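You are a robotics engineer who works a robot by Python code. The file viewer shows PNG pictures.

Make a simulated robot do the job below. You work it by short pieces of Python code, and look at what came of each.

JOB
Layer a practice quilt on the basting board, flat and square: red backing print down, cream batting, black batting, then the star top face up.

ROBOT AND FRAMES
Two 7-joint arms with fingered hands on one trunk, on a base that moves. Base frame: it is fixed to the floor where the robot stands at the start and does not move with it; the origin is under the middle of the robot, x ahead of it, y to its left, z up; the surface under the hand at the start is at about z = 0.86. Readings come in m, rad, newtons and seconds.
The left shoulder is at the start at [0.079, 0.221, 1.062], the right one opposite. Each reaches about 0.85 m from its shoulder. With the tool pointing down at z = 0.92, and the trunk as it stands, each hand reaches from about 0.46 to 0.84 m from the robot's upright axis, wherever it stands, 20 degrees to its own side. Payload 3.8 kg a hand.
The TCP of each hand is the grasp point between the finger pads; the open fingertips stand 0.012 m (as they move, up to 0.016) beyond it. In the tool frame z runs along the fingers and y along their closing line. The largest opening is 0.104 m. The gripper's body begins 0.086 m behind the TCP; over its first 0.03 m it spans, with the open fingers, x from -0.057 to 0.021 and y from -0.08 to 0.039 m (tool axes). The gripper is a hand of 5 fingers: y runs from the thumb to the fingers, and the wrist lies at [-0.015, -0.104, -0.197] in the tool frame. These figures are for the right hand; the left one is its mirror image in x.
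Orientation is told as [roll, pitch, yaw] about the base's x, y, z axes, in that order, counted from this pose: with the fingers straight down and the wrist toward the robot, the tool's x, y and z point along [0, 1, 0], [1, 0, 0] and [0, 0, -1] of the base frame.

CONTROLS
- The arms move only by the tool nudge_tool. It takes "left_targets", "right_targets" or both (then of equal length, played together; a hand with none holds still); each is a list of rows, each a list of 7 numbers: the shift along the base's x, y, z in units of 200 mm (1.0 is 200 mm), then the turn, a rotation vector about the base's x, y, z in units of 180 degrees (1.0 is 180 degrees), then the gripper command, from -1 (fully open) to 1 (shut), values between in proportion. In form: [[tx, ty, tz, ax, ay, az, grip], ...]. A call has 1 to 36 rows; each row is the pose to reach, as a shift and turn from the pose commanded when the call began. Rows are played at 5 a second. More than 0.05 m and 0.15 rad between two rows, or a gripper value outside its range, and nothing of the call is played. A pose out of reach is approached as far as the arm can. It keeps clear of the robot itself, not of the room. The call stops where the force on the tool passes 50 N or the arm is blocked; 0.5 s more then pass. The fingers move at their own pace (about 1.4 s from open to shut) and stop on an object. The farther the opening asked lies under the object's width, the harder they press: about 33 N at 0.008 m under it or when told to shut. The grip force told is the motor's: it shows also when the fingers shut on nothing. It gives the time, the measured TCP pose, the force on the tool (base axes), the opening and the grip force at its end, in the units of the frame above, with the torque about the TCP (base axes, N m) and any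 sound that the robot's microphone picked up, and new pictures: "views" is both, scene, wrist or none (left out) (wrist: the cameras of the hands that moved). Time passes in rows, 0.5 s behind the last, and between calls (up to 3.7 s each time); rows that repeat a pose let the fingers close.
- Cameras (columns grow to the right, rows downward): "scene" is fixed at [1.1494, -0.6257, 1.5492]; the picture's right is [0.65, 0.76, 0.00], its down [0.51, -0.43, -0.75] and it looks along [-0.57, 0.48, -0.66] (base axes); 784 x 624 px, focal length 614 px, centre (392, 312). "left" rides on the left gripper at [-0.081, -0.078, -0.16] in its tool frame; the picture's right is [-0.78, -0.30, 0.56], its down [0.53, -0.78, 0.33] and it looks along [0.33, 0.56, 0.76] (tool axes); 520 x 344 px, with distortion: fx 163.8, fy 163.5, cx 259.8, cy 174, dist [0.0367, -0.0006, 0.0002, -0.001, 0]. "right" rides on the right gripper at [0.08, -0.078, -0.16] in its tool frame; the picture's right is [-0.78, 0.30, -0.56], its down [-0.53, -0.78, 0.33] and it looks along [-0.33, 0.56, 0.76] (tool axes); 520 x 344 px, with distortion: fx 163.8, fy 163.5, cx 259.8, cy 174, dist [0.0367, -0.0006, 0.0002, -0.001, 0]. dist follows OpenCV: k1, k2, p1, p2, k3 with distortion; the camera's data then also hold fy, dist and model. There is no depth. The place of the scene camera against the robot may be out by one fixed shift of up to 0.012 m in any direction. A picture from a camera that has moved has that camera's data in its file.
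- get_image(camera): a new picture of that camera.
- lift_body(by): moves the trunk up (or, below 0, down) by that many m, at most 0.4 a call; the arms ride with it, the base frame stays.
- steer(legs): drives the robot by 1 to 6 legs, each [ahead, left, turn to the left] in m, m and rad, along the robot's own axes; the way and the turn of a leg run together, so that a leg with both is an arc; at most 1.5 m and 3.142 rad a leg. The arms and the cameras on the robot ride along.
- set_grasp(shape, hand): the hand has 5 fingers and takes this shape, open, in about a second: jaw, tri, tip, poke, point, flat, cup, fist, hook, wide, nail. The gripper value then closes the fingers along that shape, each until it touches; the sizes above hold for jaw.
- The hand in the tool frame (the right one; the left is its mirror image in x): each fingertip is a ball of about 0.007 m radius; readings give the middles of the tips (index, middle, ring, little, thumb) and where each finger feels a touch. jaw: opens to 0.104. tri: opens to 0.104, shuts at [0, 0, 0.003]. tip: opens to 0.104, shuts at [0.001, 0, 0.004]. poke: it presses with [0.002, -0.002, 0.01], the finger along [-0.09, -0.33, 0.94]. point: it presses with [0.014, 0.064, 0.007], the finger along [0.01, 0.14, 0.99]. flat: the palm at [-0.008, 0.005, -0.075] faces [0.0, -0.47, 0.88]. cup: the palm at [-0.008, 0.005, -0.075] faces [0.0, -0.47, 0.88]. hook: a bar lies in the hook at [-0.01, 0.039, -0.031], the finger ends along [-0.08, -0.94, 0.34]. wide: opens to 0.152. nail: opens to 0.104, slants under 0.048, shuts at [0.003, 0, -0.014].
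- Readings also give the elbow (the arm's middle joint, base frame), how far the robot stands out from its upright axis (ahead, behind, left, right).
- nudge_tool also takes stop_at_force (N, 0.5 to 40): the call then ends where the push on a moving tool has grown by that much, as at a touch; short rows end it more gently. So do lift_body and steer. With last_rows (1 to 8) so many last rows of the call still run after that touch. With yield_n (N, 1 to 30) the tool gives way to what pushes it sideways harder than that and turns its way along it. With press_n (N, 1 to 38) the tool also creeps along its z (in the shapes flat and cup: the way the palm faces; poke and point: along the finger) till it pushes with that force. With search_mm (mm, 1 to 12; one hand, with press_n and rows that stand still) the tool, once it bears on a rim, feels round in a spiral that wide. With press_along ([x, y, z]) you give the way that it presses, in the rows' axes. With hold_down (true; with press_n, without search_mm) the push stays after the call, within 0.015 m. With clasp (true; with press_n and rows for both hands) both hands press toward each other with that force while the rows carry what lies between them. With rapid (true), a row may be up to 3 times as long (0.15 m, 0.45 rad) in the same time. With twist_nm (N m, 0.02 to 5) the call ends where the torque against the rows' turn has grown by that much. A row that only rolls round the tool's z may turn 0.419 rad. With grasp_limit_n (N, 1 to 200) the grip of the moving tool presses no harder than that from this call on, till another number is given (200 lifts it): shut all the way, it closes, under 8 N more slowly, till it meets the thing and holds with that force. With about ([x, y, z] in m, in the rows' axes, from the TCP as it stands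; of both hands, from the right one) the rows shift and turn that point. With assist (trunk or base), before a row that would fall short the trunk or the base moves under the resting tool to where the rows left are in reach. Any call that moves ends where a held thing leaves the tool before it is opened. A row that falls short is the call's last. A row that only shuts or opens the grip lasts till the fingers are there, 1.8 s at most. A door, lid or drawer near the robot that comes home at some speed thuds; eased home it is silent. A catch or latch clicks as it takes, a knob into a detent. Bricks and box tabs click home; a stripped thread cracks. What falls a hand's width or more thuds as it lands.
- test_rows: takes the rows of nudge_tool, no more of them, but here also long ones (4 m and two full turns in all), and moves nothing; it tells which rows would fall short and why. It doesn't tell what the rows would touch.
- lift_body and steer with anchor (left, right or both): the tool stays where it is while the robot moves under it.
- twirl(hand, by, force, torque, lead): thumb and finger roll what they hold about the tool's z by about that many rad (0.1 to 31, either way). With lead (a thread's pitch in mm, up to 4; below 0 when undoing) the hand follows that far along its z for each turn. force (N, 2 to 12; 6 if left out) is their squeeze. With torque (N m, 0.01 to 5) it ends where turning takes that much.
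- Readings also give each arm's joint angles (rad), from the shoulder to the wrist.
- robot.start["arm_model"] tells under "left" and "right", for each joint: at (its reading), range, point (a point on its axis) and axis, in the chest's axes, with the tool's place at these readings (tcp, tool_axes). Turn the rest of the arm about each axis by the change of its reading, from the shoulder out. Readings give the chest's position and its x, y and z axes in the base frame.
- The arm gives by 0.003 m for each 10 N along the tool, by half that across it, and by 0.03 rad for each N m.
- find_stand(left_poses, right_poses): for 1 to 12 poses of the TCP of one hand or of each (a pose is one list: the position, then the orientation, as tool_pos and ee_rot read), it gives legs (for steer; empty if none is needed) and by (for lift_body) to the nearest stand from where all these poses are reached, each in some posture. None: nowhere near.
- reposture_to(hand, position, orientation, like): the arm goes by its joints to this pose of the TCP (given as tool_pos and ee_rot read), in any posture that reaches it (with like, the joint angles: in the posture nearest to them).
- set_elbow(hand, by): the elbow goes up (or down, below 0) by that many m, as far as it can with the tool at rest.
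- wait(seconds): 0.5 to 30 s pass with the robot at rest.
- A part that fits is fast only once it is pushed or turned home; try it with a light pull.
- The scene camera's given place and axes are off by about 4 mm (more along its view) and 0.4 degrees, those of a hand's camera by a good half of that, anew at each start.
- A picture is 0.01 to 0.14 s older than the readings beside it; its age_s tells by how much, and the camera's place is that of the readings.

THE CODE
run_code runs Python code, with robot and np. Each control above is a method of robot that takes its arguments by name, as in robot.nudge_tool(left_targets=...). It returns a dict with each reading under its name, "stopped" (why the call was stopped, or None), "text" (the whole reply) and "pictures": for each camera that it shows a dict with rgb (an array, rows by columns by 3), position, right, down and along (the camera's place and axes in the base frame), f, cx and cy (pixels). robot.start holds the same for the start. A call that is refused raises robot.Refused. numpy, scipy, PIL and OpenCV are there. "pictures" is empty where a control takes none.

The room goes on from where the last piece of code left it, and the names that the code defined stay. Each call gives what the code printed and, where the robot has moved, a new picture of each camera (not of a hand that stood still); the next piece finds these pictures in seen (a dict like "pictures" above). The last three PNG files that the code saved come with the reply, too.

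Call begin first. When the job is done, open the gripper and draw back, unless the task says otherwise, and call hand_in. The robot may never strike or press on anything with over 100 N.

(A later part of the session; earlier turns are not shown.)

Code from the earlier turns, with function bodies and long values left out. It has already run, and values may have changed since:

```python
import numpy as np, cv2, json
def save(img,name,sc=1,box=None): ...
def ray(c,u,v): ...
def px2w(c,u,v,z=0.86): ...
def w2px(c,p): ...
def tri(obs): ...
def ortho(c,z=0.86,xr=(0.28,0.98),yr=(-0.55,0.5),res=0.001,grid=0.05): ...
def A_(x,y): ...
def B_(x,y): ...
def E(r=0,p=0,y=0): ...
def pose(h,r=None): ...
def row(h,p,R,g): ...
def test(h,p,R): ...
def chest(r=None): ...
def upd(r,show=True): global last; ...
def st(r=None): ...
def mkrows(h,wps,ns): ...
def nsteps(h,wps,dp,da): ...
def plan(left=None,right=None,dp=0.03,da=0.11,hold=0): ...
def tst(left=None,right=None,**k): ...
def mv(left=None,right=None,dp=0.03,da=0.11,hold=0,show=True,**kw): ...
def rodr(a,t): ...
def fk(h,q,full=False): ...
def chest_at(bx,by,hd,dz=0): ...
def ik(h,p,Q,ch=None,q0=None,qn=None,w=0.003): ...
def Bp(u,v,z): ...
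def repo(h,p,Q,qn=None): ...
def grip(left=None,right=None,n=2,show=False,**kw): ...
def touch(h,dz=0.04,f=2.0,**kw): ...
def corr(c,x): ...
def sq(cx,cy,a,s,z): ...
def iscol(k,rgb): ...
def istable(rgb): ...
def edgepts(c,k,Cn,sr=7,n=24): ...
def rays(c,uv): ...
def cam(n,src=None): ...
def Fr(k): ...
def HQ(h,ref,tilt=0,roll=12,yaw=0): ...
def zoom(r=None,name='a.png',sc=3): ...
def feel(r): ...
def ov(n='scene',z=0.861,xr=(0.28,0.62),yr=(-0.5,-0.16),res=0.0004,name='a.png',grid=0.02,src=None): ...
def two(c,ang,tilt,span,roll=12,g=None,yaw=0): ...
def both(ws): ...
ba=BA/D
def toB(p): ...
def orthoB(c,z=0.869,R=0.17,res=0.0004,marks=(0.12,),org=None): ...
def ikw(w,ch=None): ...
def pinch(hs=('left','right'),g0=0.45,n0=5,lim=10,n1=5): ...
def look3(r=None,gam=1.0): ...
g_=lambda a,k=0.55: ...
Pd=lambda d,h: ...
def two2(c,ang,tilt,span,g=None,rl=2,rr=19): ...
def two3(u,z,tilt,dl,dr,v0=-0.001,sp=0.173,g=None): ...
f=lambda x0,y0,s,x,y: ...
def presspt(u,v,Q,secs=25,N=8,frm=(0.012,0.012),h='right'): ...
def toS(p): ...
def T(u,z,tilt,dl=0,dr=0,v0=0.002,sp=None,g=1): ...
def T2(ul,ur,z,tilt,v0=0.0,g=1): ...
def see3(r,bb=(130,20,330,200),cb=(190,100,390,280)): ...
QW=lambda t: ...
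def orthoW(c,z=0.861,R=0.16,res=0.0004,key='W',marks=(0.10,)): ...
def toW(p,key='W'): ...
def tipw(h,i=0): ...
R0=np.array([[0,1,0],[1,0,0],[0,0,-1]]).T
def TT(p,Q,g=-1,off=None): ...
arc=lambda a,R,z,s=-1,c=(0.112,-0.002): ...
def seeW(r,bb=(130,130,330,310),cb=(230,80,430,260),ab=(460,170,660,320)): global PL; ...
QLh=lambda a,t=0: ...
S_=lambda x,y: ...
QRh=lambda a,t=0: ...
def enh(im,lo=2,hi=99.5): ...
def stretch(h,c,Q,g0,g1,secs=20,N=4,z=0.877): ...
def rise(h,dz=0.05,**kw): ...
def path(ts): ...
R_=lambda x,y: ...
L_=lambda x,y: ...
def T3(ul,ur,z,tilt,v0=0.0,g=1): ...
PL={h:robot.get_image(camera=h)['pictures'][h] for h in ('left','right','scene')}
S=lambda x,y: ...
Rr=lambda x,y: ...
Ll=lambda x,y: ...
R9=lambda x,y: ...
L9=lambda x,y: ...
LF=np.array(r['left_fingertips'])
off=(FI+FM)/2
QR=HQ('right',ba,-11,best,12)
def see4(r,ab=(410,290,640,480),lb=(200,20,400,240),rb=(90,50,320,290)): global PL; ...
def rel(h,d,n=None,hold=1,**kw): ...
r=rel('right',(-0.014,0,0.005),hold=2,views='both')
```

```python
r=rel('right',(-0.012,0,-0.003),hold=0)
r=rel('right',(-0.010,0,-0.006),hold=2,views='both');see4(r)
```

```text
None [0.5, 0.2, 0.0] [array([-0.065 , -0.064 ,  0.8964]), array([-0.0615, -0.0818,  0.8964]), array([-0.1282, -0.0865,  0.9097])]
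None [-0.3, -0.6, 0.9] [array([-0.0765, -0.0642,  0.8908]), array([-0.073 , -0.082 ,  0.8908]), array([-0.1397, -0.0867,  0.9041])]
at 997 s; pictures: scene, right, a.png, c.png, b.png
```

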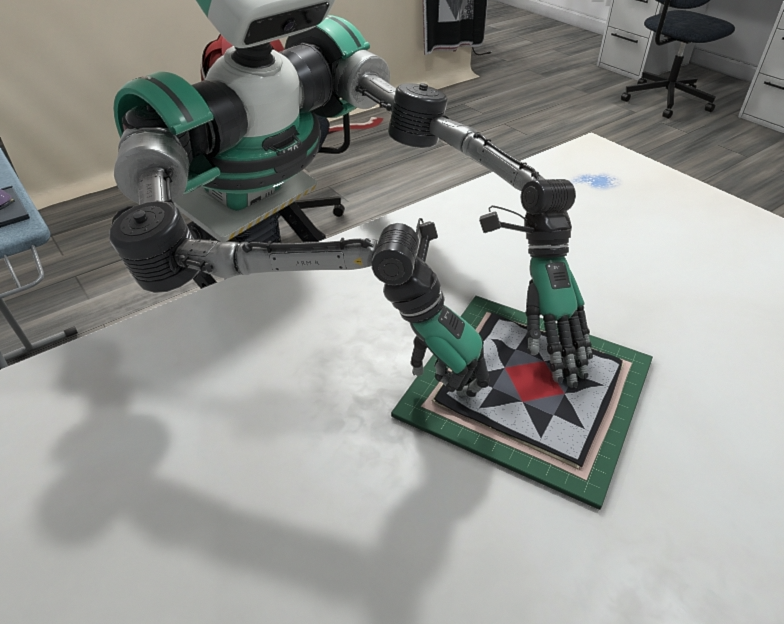

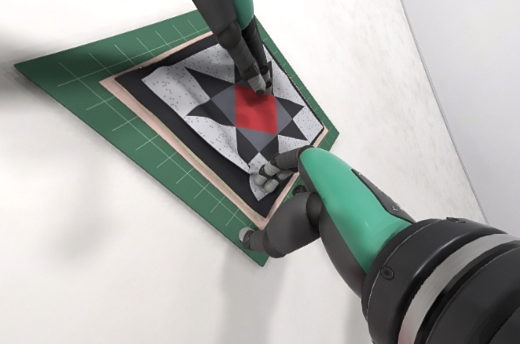

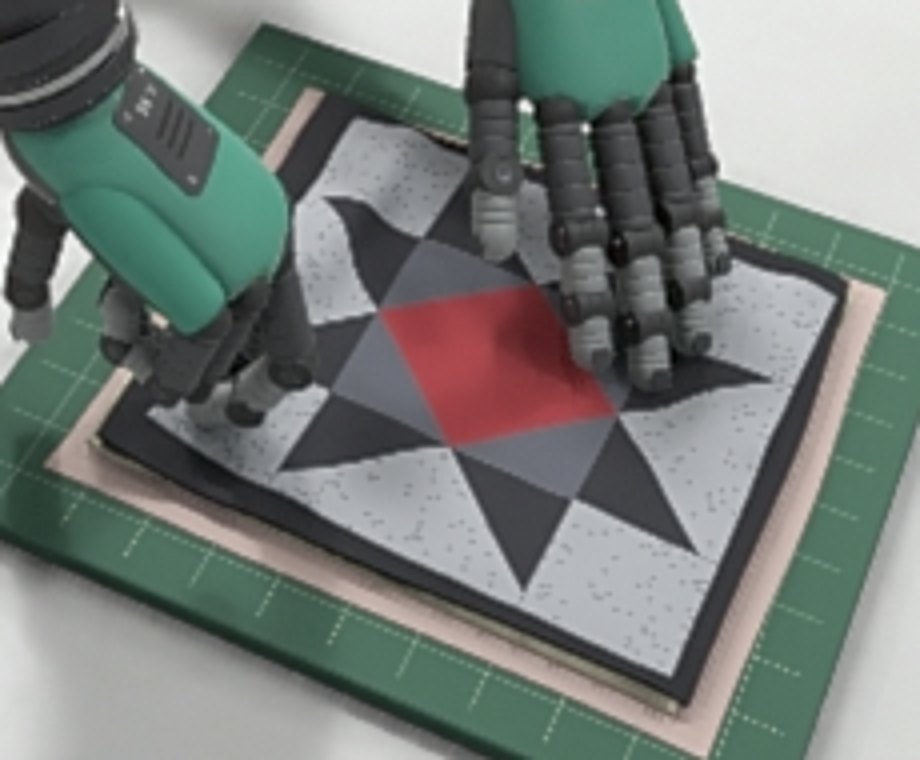

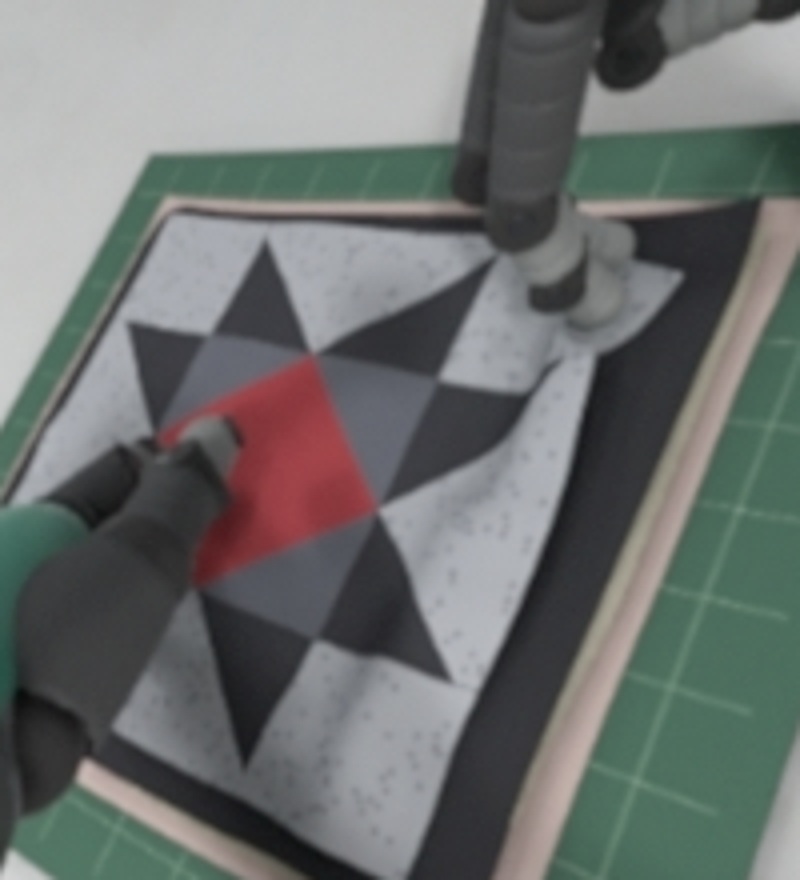

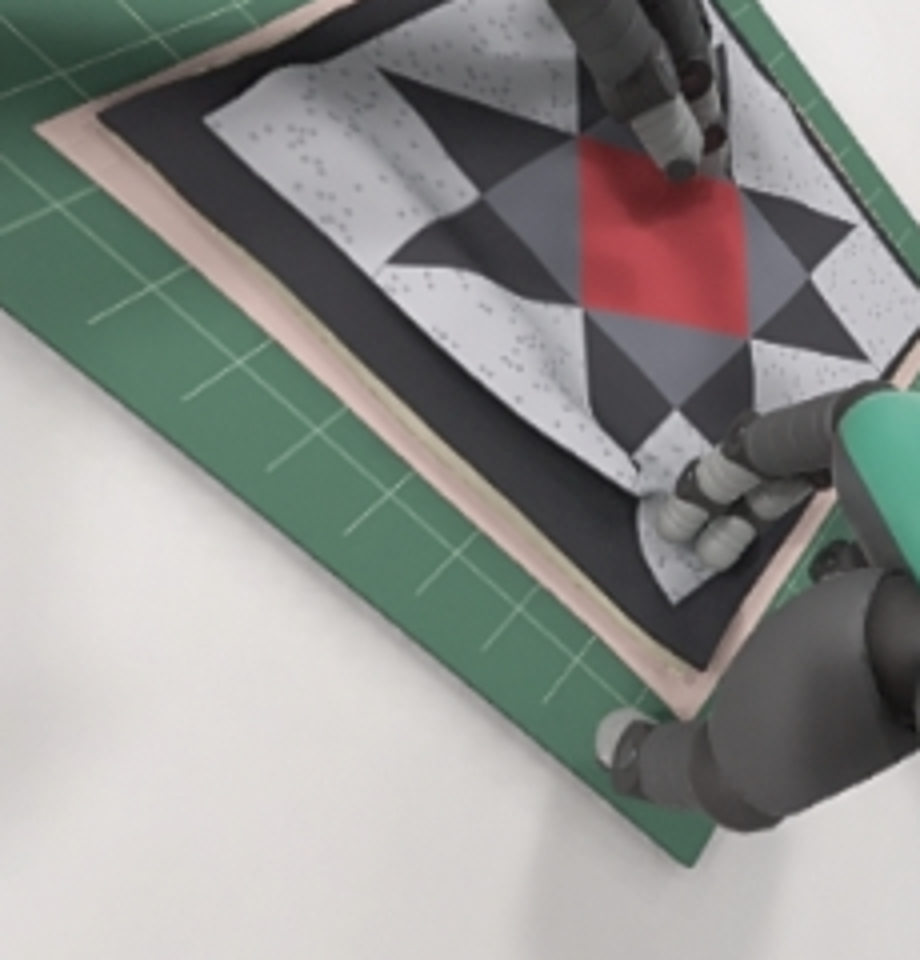

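```python
r=rel('right',(0,0,0.02),hold=0)
r=rel('right',(-0.05,-0.03,0.04),n=4,hold=2,views='both');see4(r,lb=(200,20,400,280),rb=(110,30,340,270))
save(orthoB(cam('scene',PL),z=0.878,marks=(0.10,)),'a.png',1)
```

```text
None [0.0, 0.0, 0.4] [array([-0.0776, -0.0649,  0.91  ]), array([-0.0741, -0.0826,  0.91  ]), array([-0.1408, -0.0874,  0.9234])]
None [0.3, 0.6, -0.6] [array([-0.1264, -0.0952,  0.9505]), array([-0.1229, -0.1129,  0.9505]), array([-0.1896, -0.1177,  0.9638])]
at 1001 s; pictures: scene, right, c.png, b.png, a.png
```

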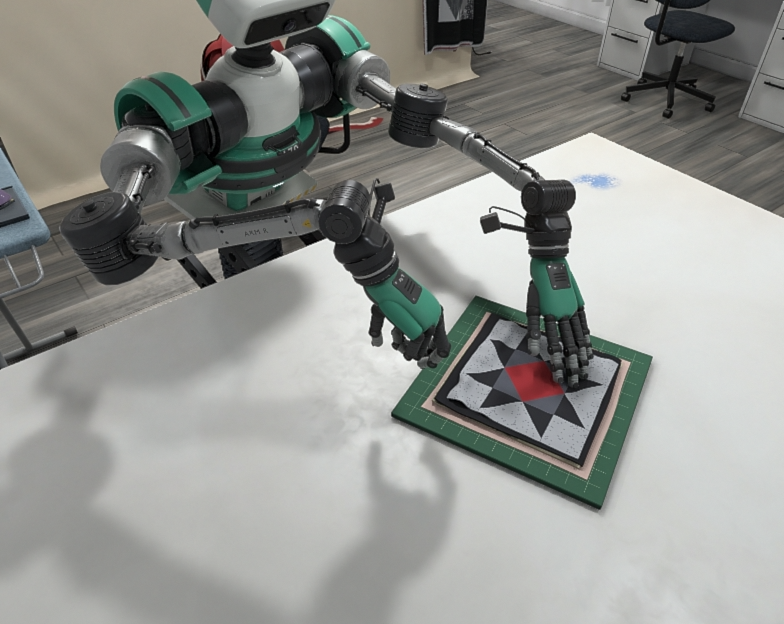

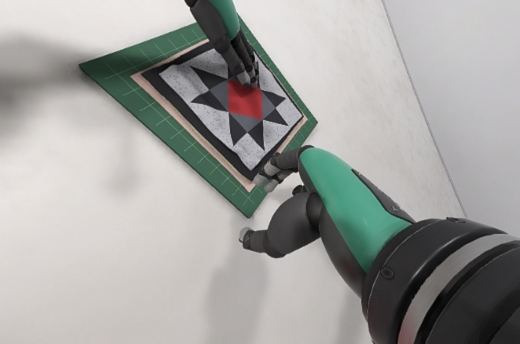

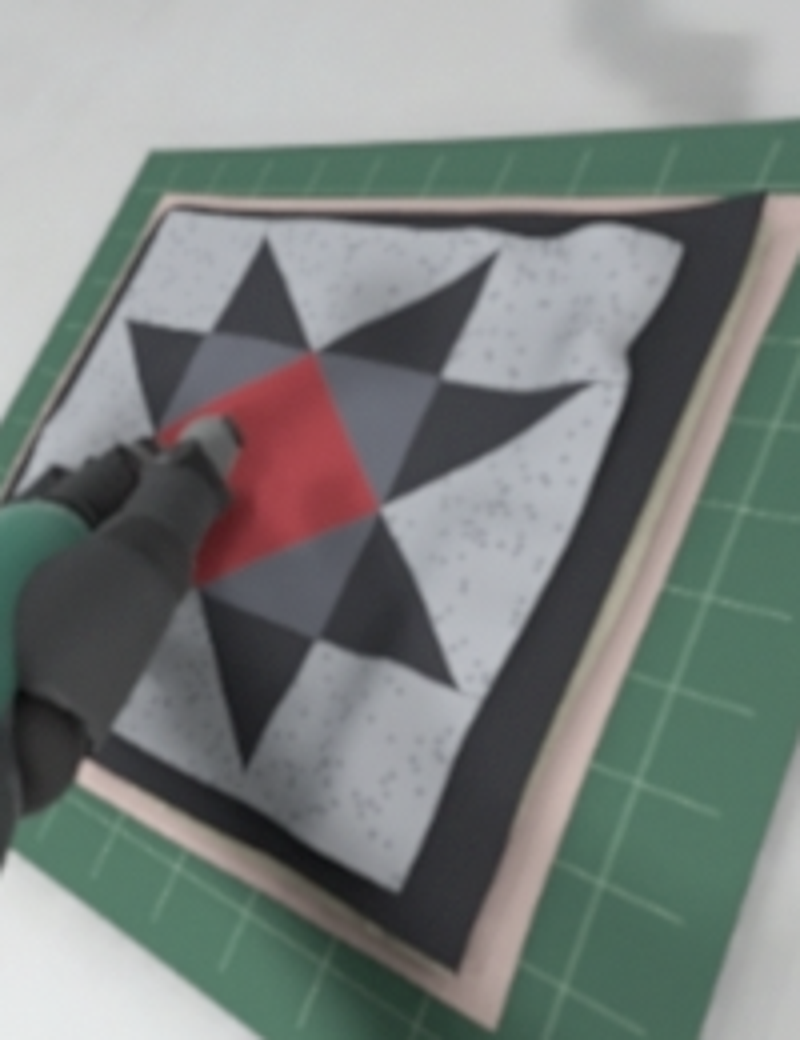

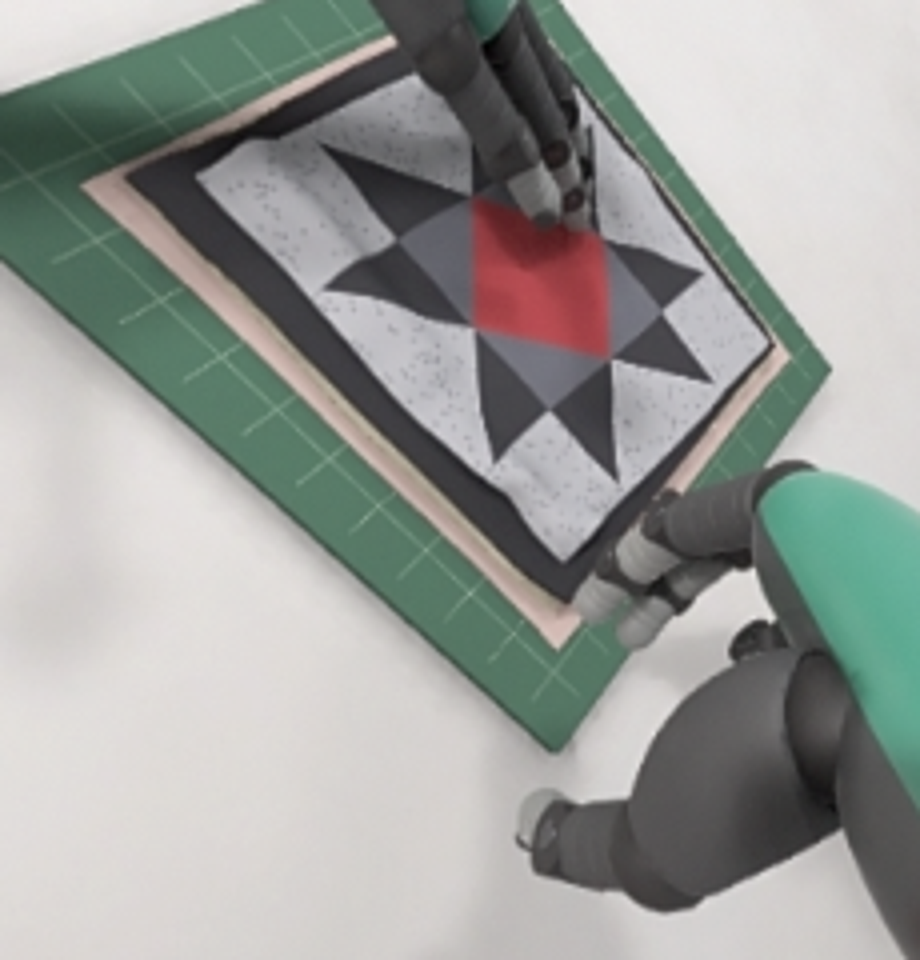

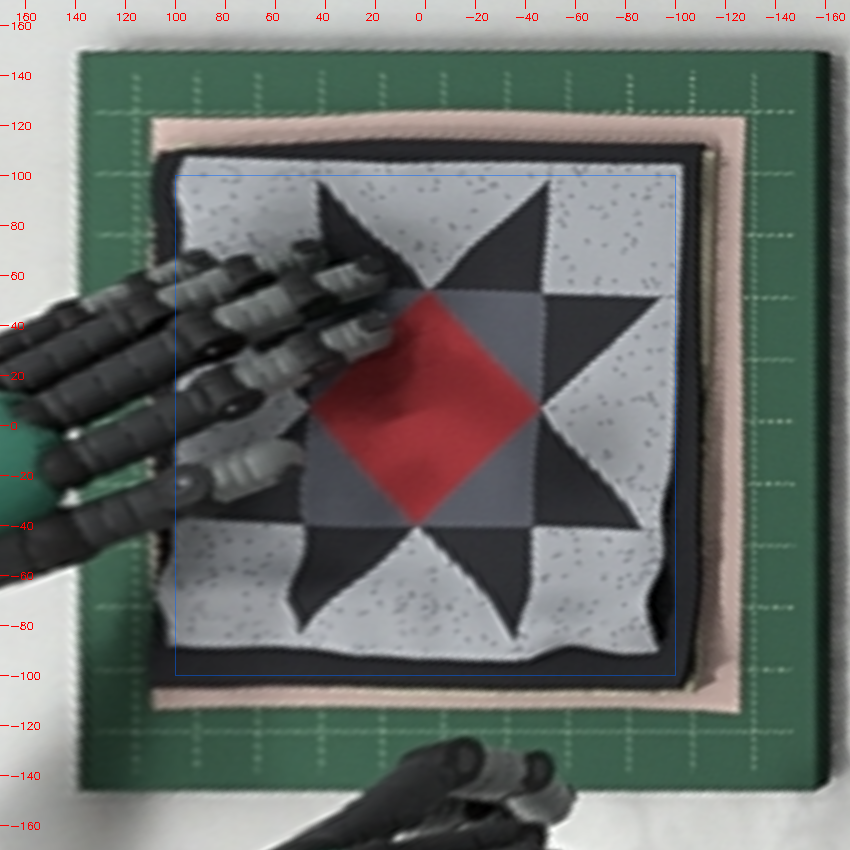

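```python
def stroke(h,Q,off,a,b,z=0.8865,g=0,up=0.02):
    r=mv(**{h:[TT(Bp(a[0],a[1],z+0.04),Q,g,off),TT(Bp(a[0],a[1],z+0.012),Q,g,off)]},dp=0.015,hold=1,show=False)
    r=mv(**{h:[TT(Bp(a[0],a[1],z+0.002),Q,g,off)]},dp=0.004,hold=2,show=False)
    c=toB((tipw(h,0)+tipw(h,1))/2)
    r=rel(h,(0,0,z-c[2]),hold=1)
    r=rel(h,(b[0]-c[0],b[1]-c[1],0),hold=1)
    if up: r=rel(h,(0,0,up),n=4,hold=0)
    return r
r=stroke('right',QR,off,(-0.04,-0.078),(-0.095,-0.082))
r=stroke('right',QR,off,(-0.04,-0.045),(-0.097,-0.045))
r=rel('right',(-0.03,-0.04,0.035),n=4,hold=2,views='both');see4(r,lb=(200,20,400,280),rb=(110,30,340,270))
save(orthoB(cam('scene',PL),z=0.878,marks=(0.10,)),'a.png',1)
```

```text
None [0.4, -0.1, -0.9] [array([-0.0415, -0.07  ,  0.8877]), array([-0.0379, -0.0877,  0.8874]), array([-0.1046, -0.0928,  0.9005])]
None [0.2, 0.1, -0.7] [array([-0.0956, -0.0746,  0.8878]), array([-0.0921, -0.0923,  0.8875]), array([-0.1588, -0.0972,  0.9006])]
None [0.6, -0.3, 0.2] [array([-0.095 , -0.0738,  0.9082]), array([-0.0914, -0.0915,  0.9079]), array([-0.1581, -0.0966,  0.921 ])]
None [0.0, -0.4, 2.4] [array([-0.0403, -0.0362,  0.8854]), array([-0.0367, -0.054 ,  0.8853]), array([-0.1035, -0.0588,  0.8982])]
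None [0.1, -0.3, 2.0] [array([-0.0984, -0.036 ,  0.8852]), array([-0.0938, -0.0531,  0.8844]), array([-0.1617, -0.0586,  0.898 ])]
None [0.4, 0.2, 0.2] [array([-0.0989, -0.0375,  0.9052]), array([-0.0945, -0.0553,  0.9053]), array([-0.1615, -0.0602,  0.918 ])]
None [-0.2, -0.3, 0.0] [array([-0.1288, -0.077 ,  0.9411]), array([-0.1243, -0.0948,  0.9412]), array([-0.1913, -0.0997,  0.954 ])]
at 1021 s; pictures: scene, right, c.png, b.png, a.png
```

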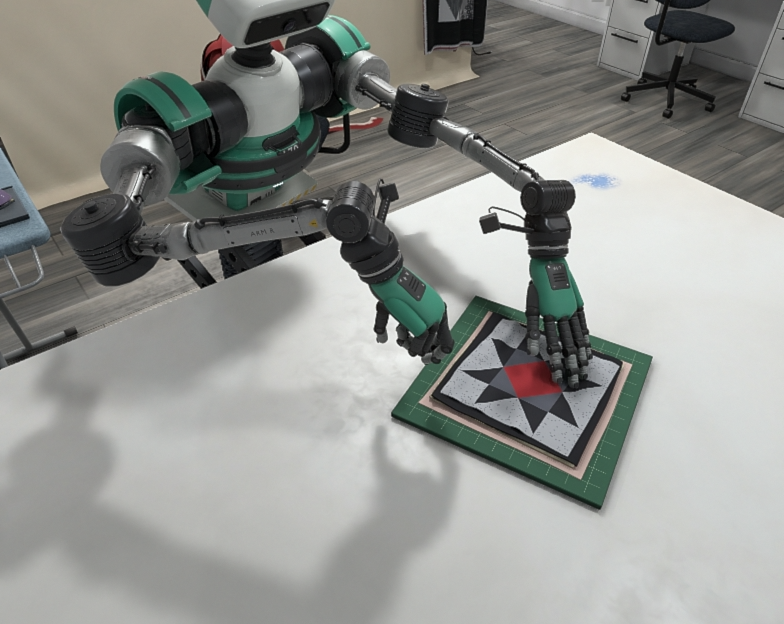

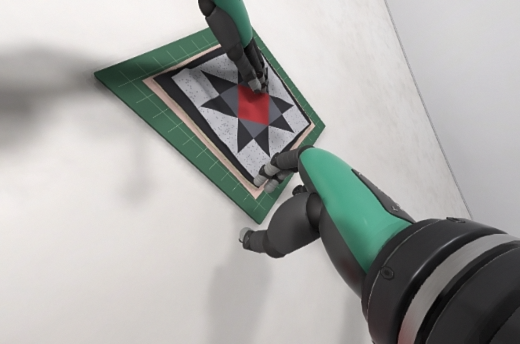

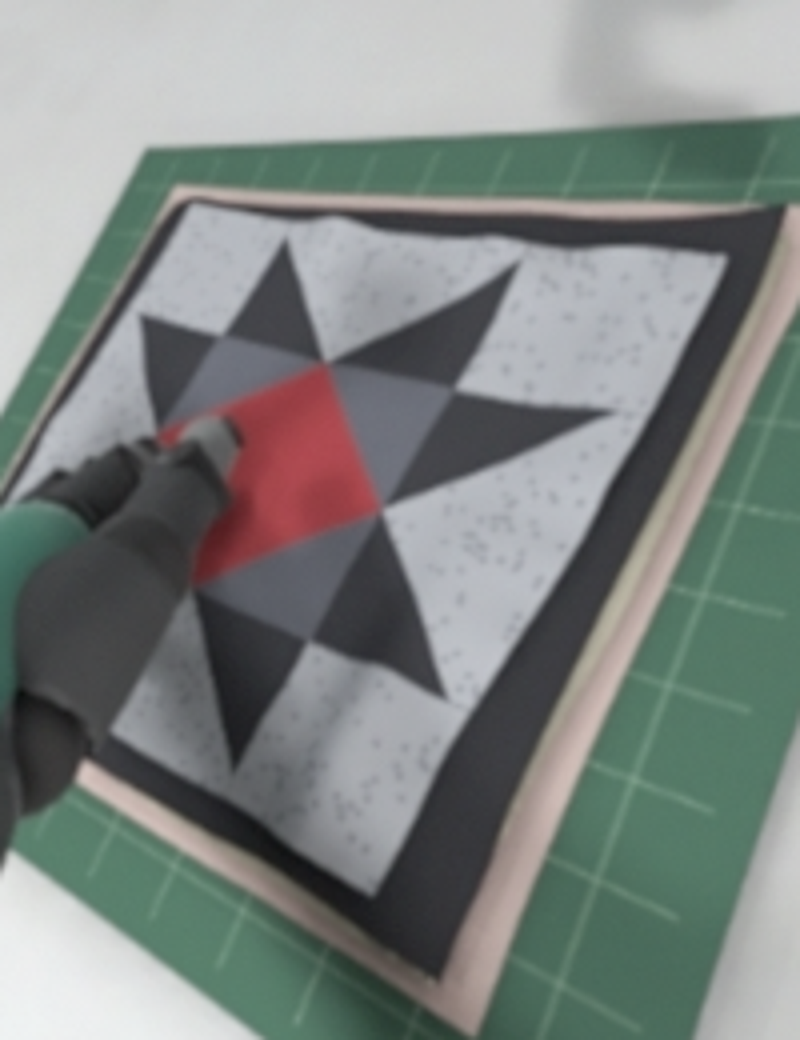

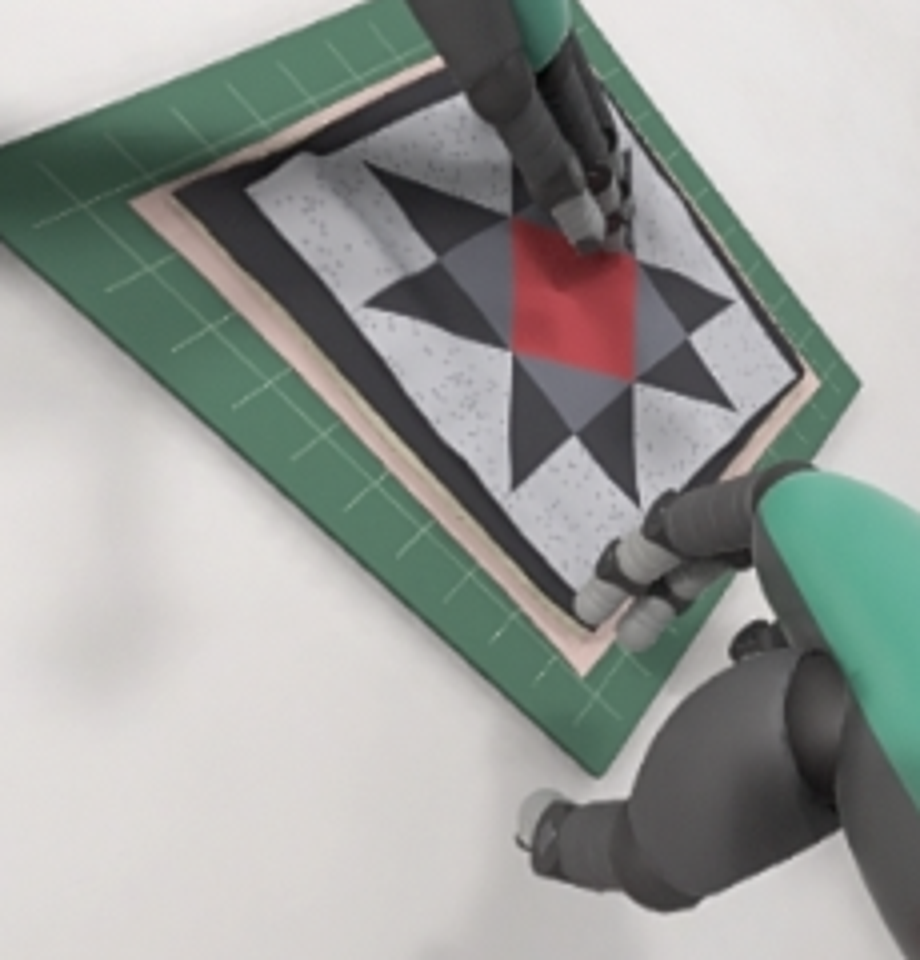

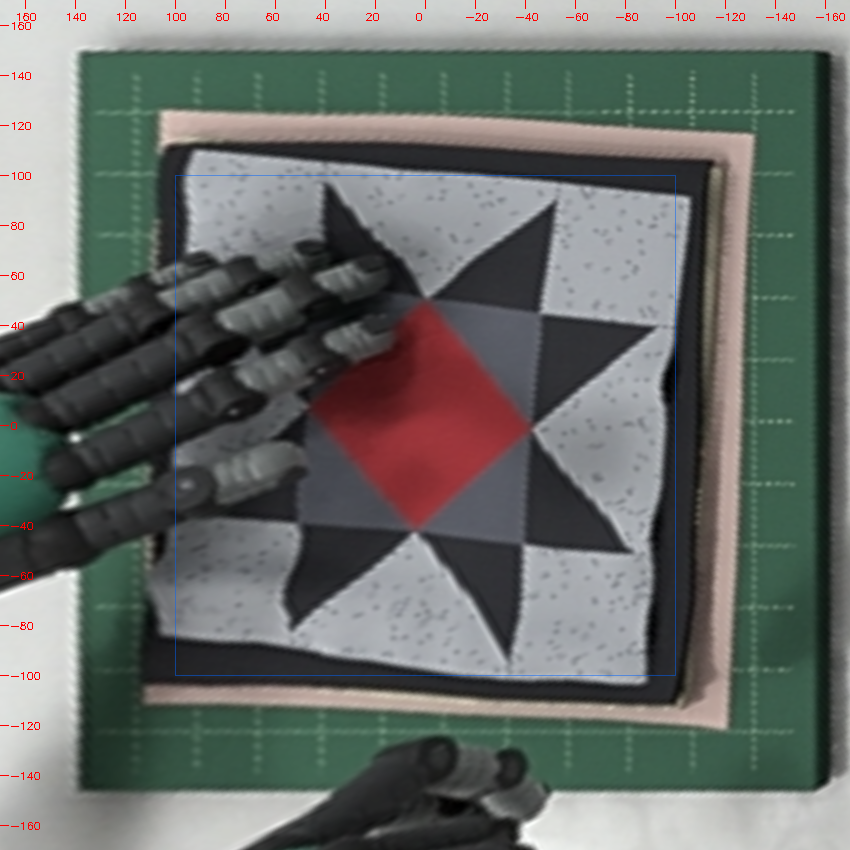

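```python
r=rel('left',(0,0,0.012),n=6,hold=0)
r=rel('left',(0,0,0.03),n=3,hold=0)
r=rel('left',(-0.14,0.07,0.04),n=8,hold=2,views='both');see4(r,lb=(170,20,400,280),rb=(110,30,340,270))
save(orthoB(cam('scene',PL),z=0.878,marks=(0.10,)),'a.png',1)
```

```text
None [0.8, -1.0, 0.4] [array([0.0367, 0.0128, 0.898 ]), array([0.0583, 0.0228, 0.8883]), array([-0.005,  0.016,  0.93 ])]
None [-1.1, -0.6, 0.5] [array([0.0354, 0.0142, 0.9275]), array([0.0571, 0.0247, 0.9195]), array([-0.0063,  0.0174,  0.9595])]
None [0.8, 0.6, 0.3] [array([-0.1043,  0.0827,  0.9693]), array([-0.0826,  0.0931,  0.9613]), array([-0.1459,  0.0858,  1.0013])]
at 1027 s; pictures: scene, left, c.png, b.png, a.png
```

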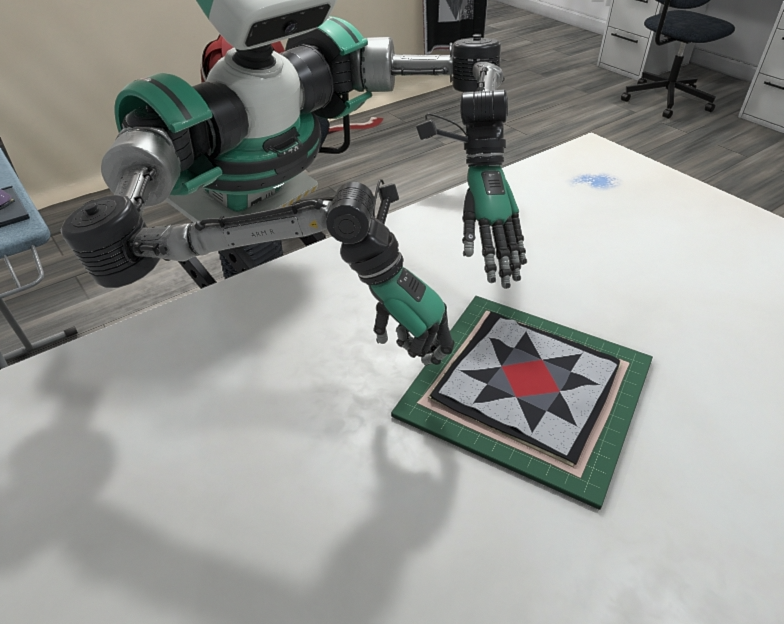

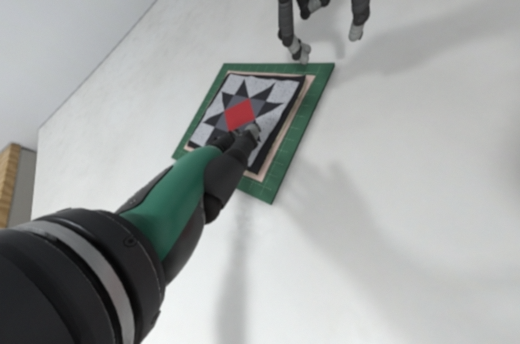

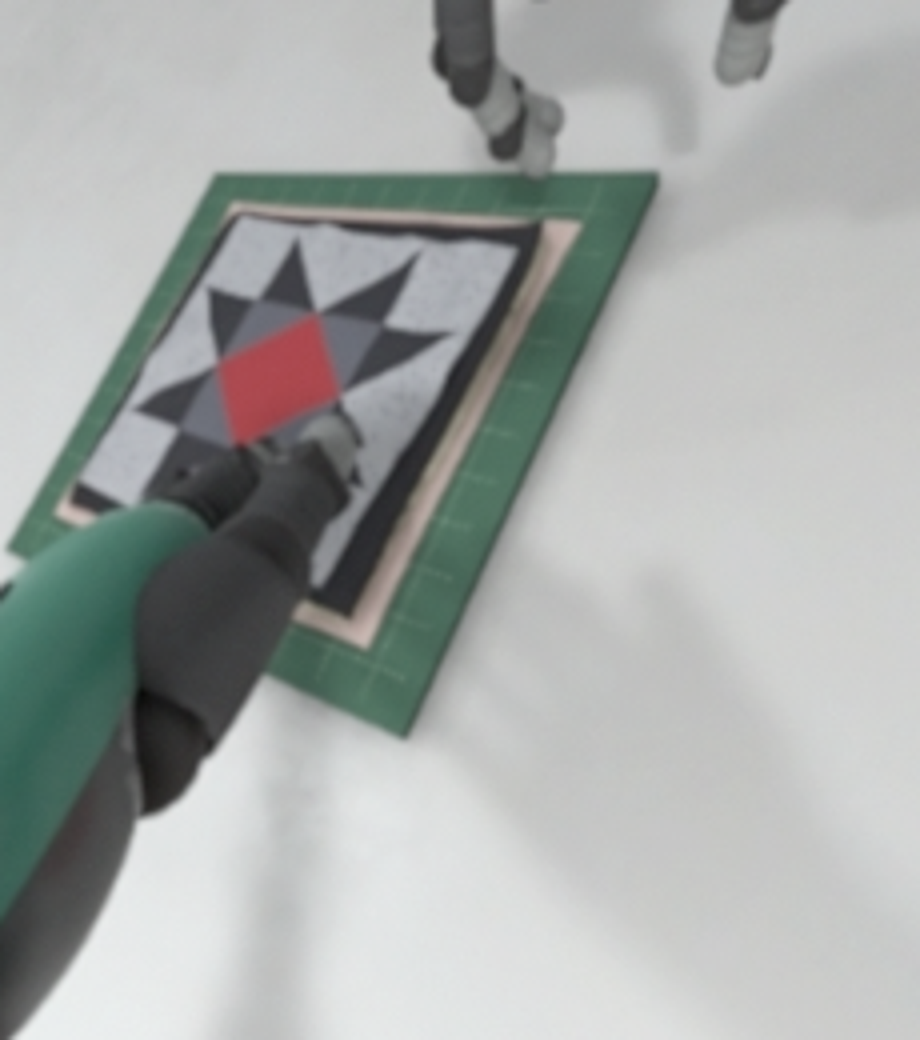

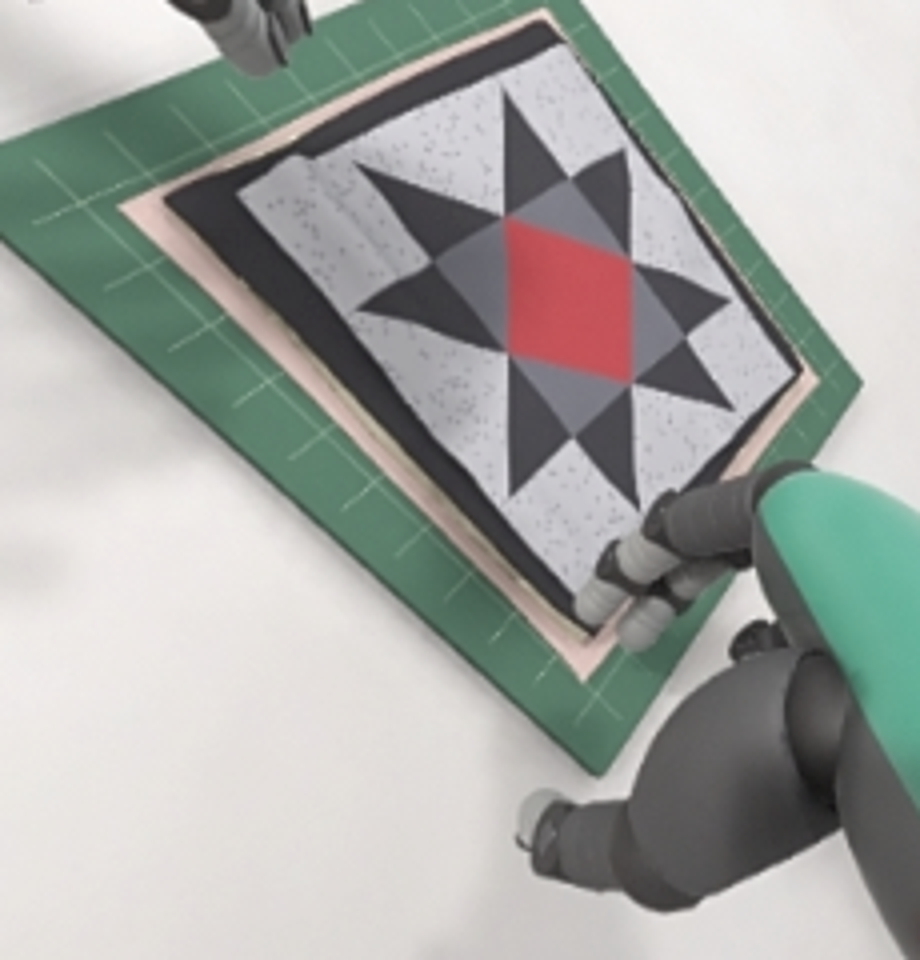

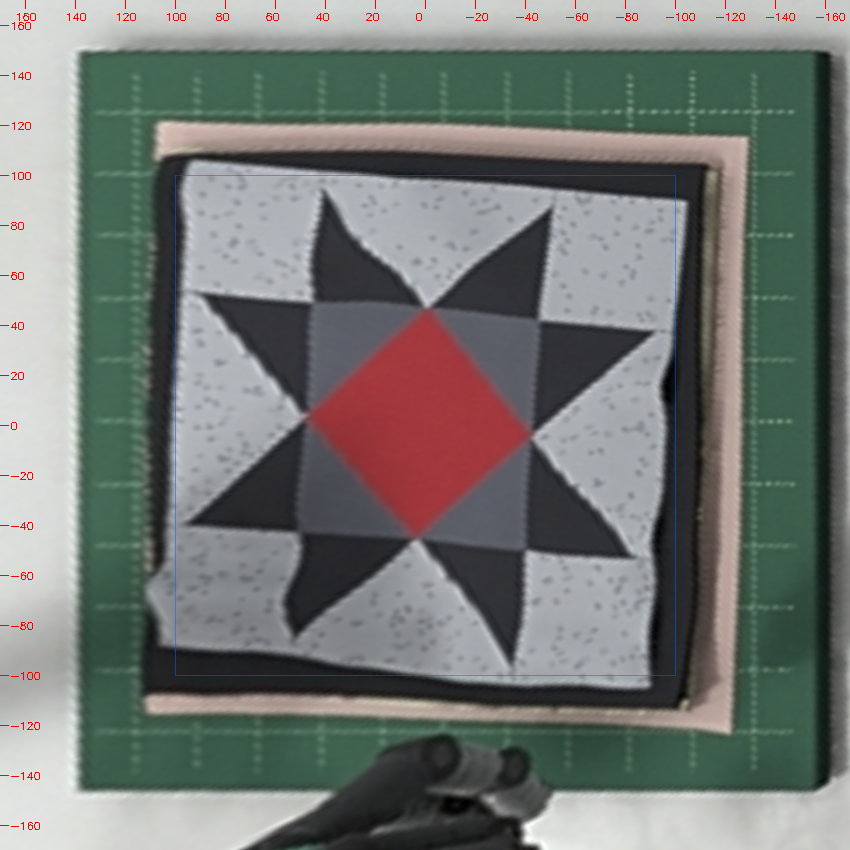

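```python
QP=HQ('right',ba,3,2,30)
QL2=HQ('left',ba,-10,3,30)
best=min(np.arange(-10,10.1,0.5),key=lambda rl:abs(HQ('left',ba,-10,rl,30).apply(R0@(LF[1]-LF[2]))[2]));QL2=HQ('left',ba,-10,best,30);print(best)
offL=(LF[1]+LF[2])/2
print(tst(right=[(Bp(0,0,0.95),QP,1),(Bp(0,0,0.888),QP,1)],dp=0.05)[:200])
print(tst(left=[TT(Bp(-0.075,0.078,0.95),QL2,-1,offL),TT(Bp(-0.075,0.078,0.885),QL2,-1,offL)],dp=0.05)[:200])
r=mv(right=[(Bp(0,0,0.95),QP,1),(Bp(0,0,0.91),QP,1)],left=[TT(Bp(-0.075,0.078,0.95),QL2,-1,offL),TT(Bp(-0.075,0.078,0.91),QL2,-1,offL)],dp=0.02,hold=3,show=False)
r=mv(right=[(Bp(0,0,0.893),QP,1)],dp=0.005,hold=1,show=False)
r=grip(right=1,n=10,press_n=4,press_along=[0,0,-1],hold_down=True,views='both');print(r['stopped'],r['right_wrist_force'],toB(pose('right')[0]))
print([np.round(toB(tipw('left',i)),4) for i in range(5)])
see4(r,lb=(170,20,400,280),rb=(110,30,340,270))
save(orthoB(cam('scene',PL),z=0.878,marks=(0.10,)),'a.png',1)
```

```text
5.0
every row is in reach
every row is in reach
None [1.1, 0.2, 3.5] [-0.0005 -0.      0.8871]
[array([-0.0933,  0.0504,  0.9223]), array([-0.0741,  0.0645,  0.9139]), array([-0.0702,  0.0876,  0.9139]), array([-0.0786,  0.1195,  0.9236]), array([-0.1341,  0.0462,  0.9554])]
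at 1034 s; pictures: scene, right, left, c.png, b.png, a.png
```

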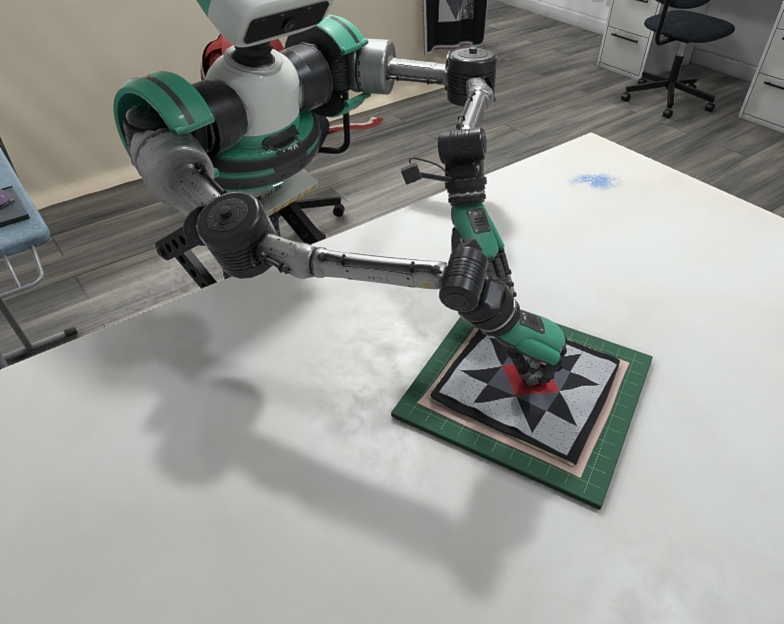

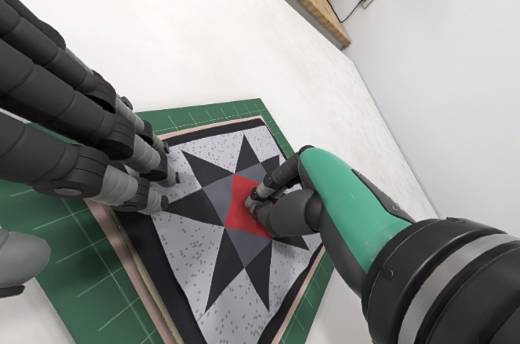

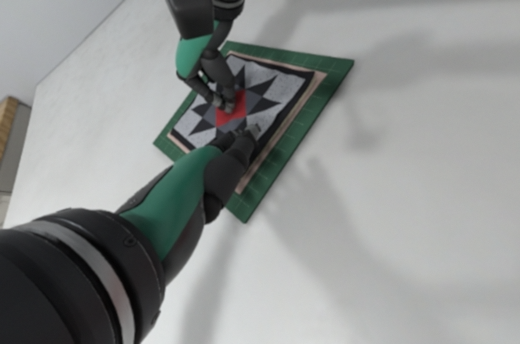

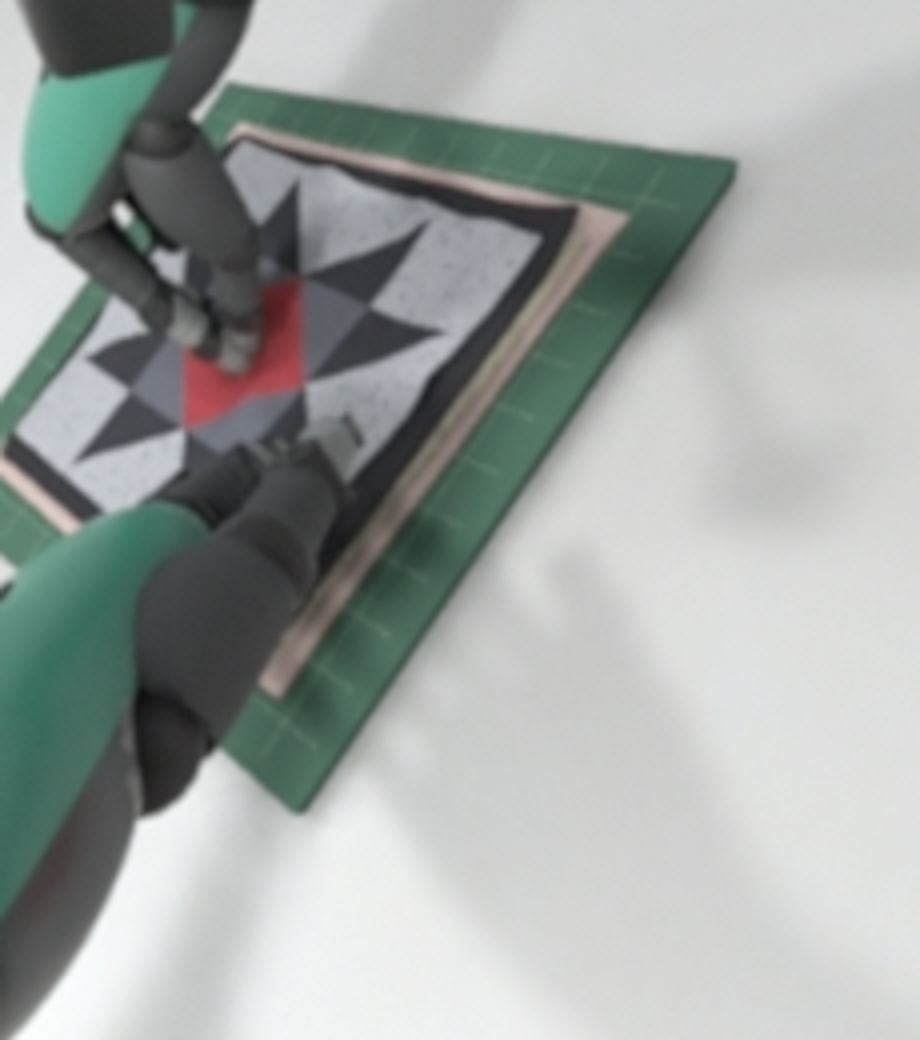

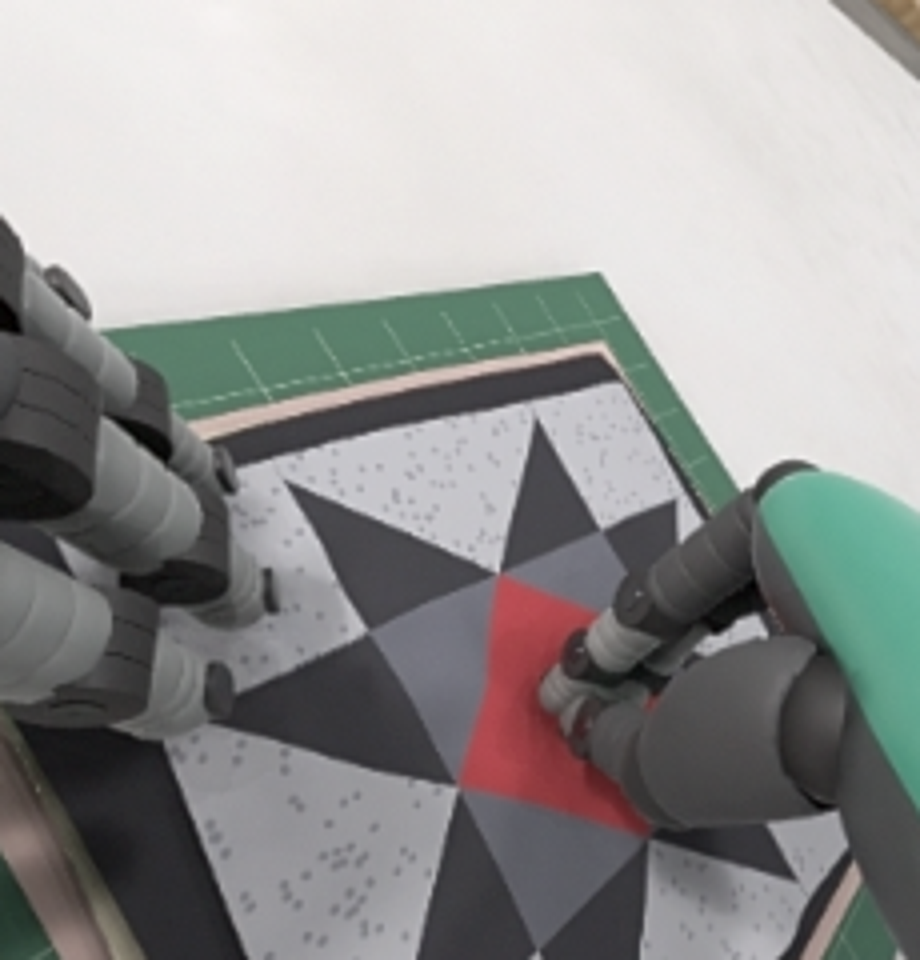

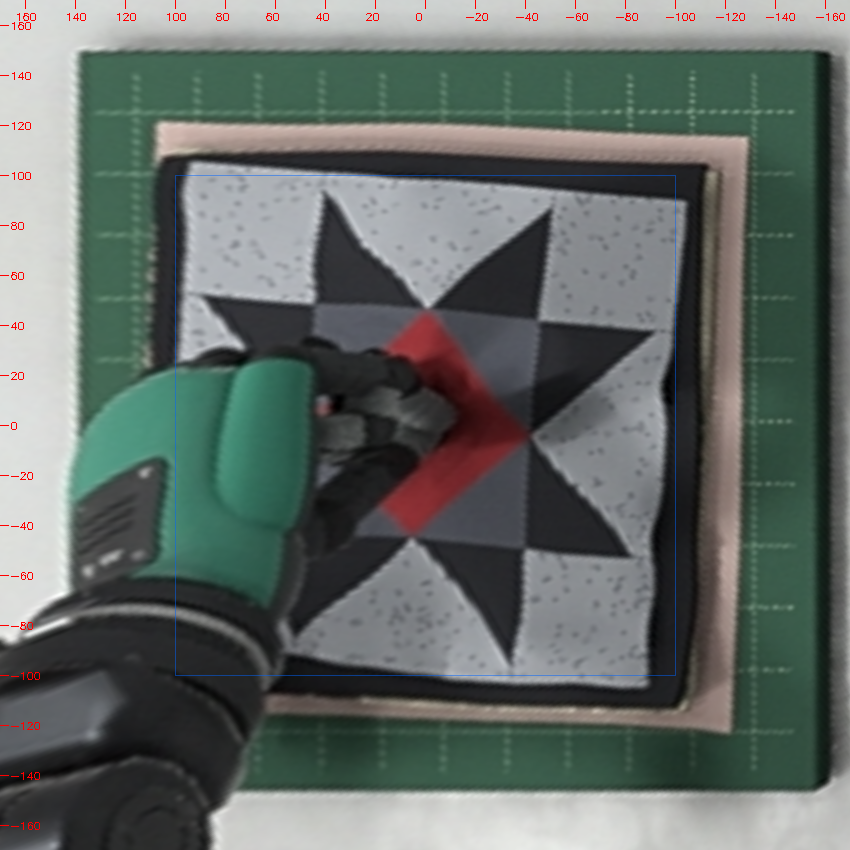

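```python
r=rel('left',(-0.003,0.002,-0.021),n=7,hold=2)
r=rel('left',(0,0,-0.008),n=8,hold=3);print([np.round(toB(tipw('left',i)),4) for i in range(5)],r.get('left_mean force'))
r=rel('left',(-0.007,-0.002,0),n=7,hold=3,views='both');print([np.round(toB(tipw('left',i)),4) for i in range(5)],r.get('left_mean force'))
see4(r,lb=(170,20,400,280),rb=(70,80,330,344))
save(orthoB(cam('scene',PL),z=0.878,marks=(0.10,)),'a.png',1)
```

```text
None [-0.2, -0.4, -0.6] [array([-0.0964,  0.0542,  0.8985]), array([-0.0771,  0.0683,  0.8901]), array([-0.1371,  0.05  ,  0.9316])]
None [-0.8, 0.7, 1.2] [array([-0.0956,  0.0524,  0.8931]), array([-0.0763,  0.0665,  0.8847]), array([-0.1365,  0.0484,  0.926 ])]
[array([-0.0956,  0.0524,  0.8931]), array([-0.0763,  0.0665,  0.8847]), array([-0.0725,  0.0896,  0.8847]), array([-0.0809,  0.1216,  0.8943]), array([-0.1365,  0.0484,  0.926 ])] [0.27, 0.0, 0.96]
None [0.8, 0.5, -0.1] [array([-0.1038,  0.0527,  0.8938]), array([-0.0849,  0.0672,  0.8836]), array([-0.1447,  0.0487,  0.9267])]
[array([-0.1038,  0.0527,  0.8938]), array([-0.0849,  0.0672,  0.8836]), array([-0.0807,  0.0899,  0.8854]), array([-0.0892,  0.1208,  0.8945]), array([-0.1447,  0.0487,  0.9267])] [0.3, 0.3, 0.95]
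at 1040 s; pictures: scene, left, c.png, b.png, a.png
```

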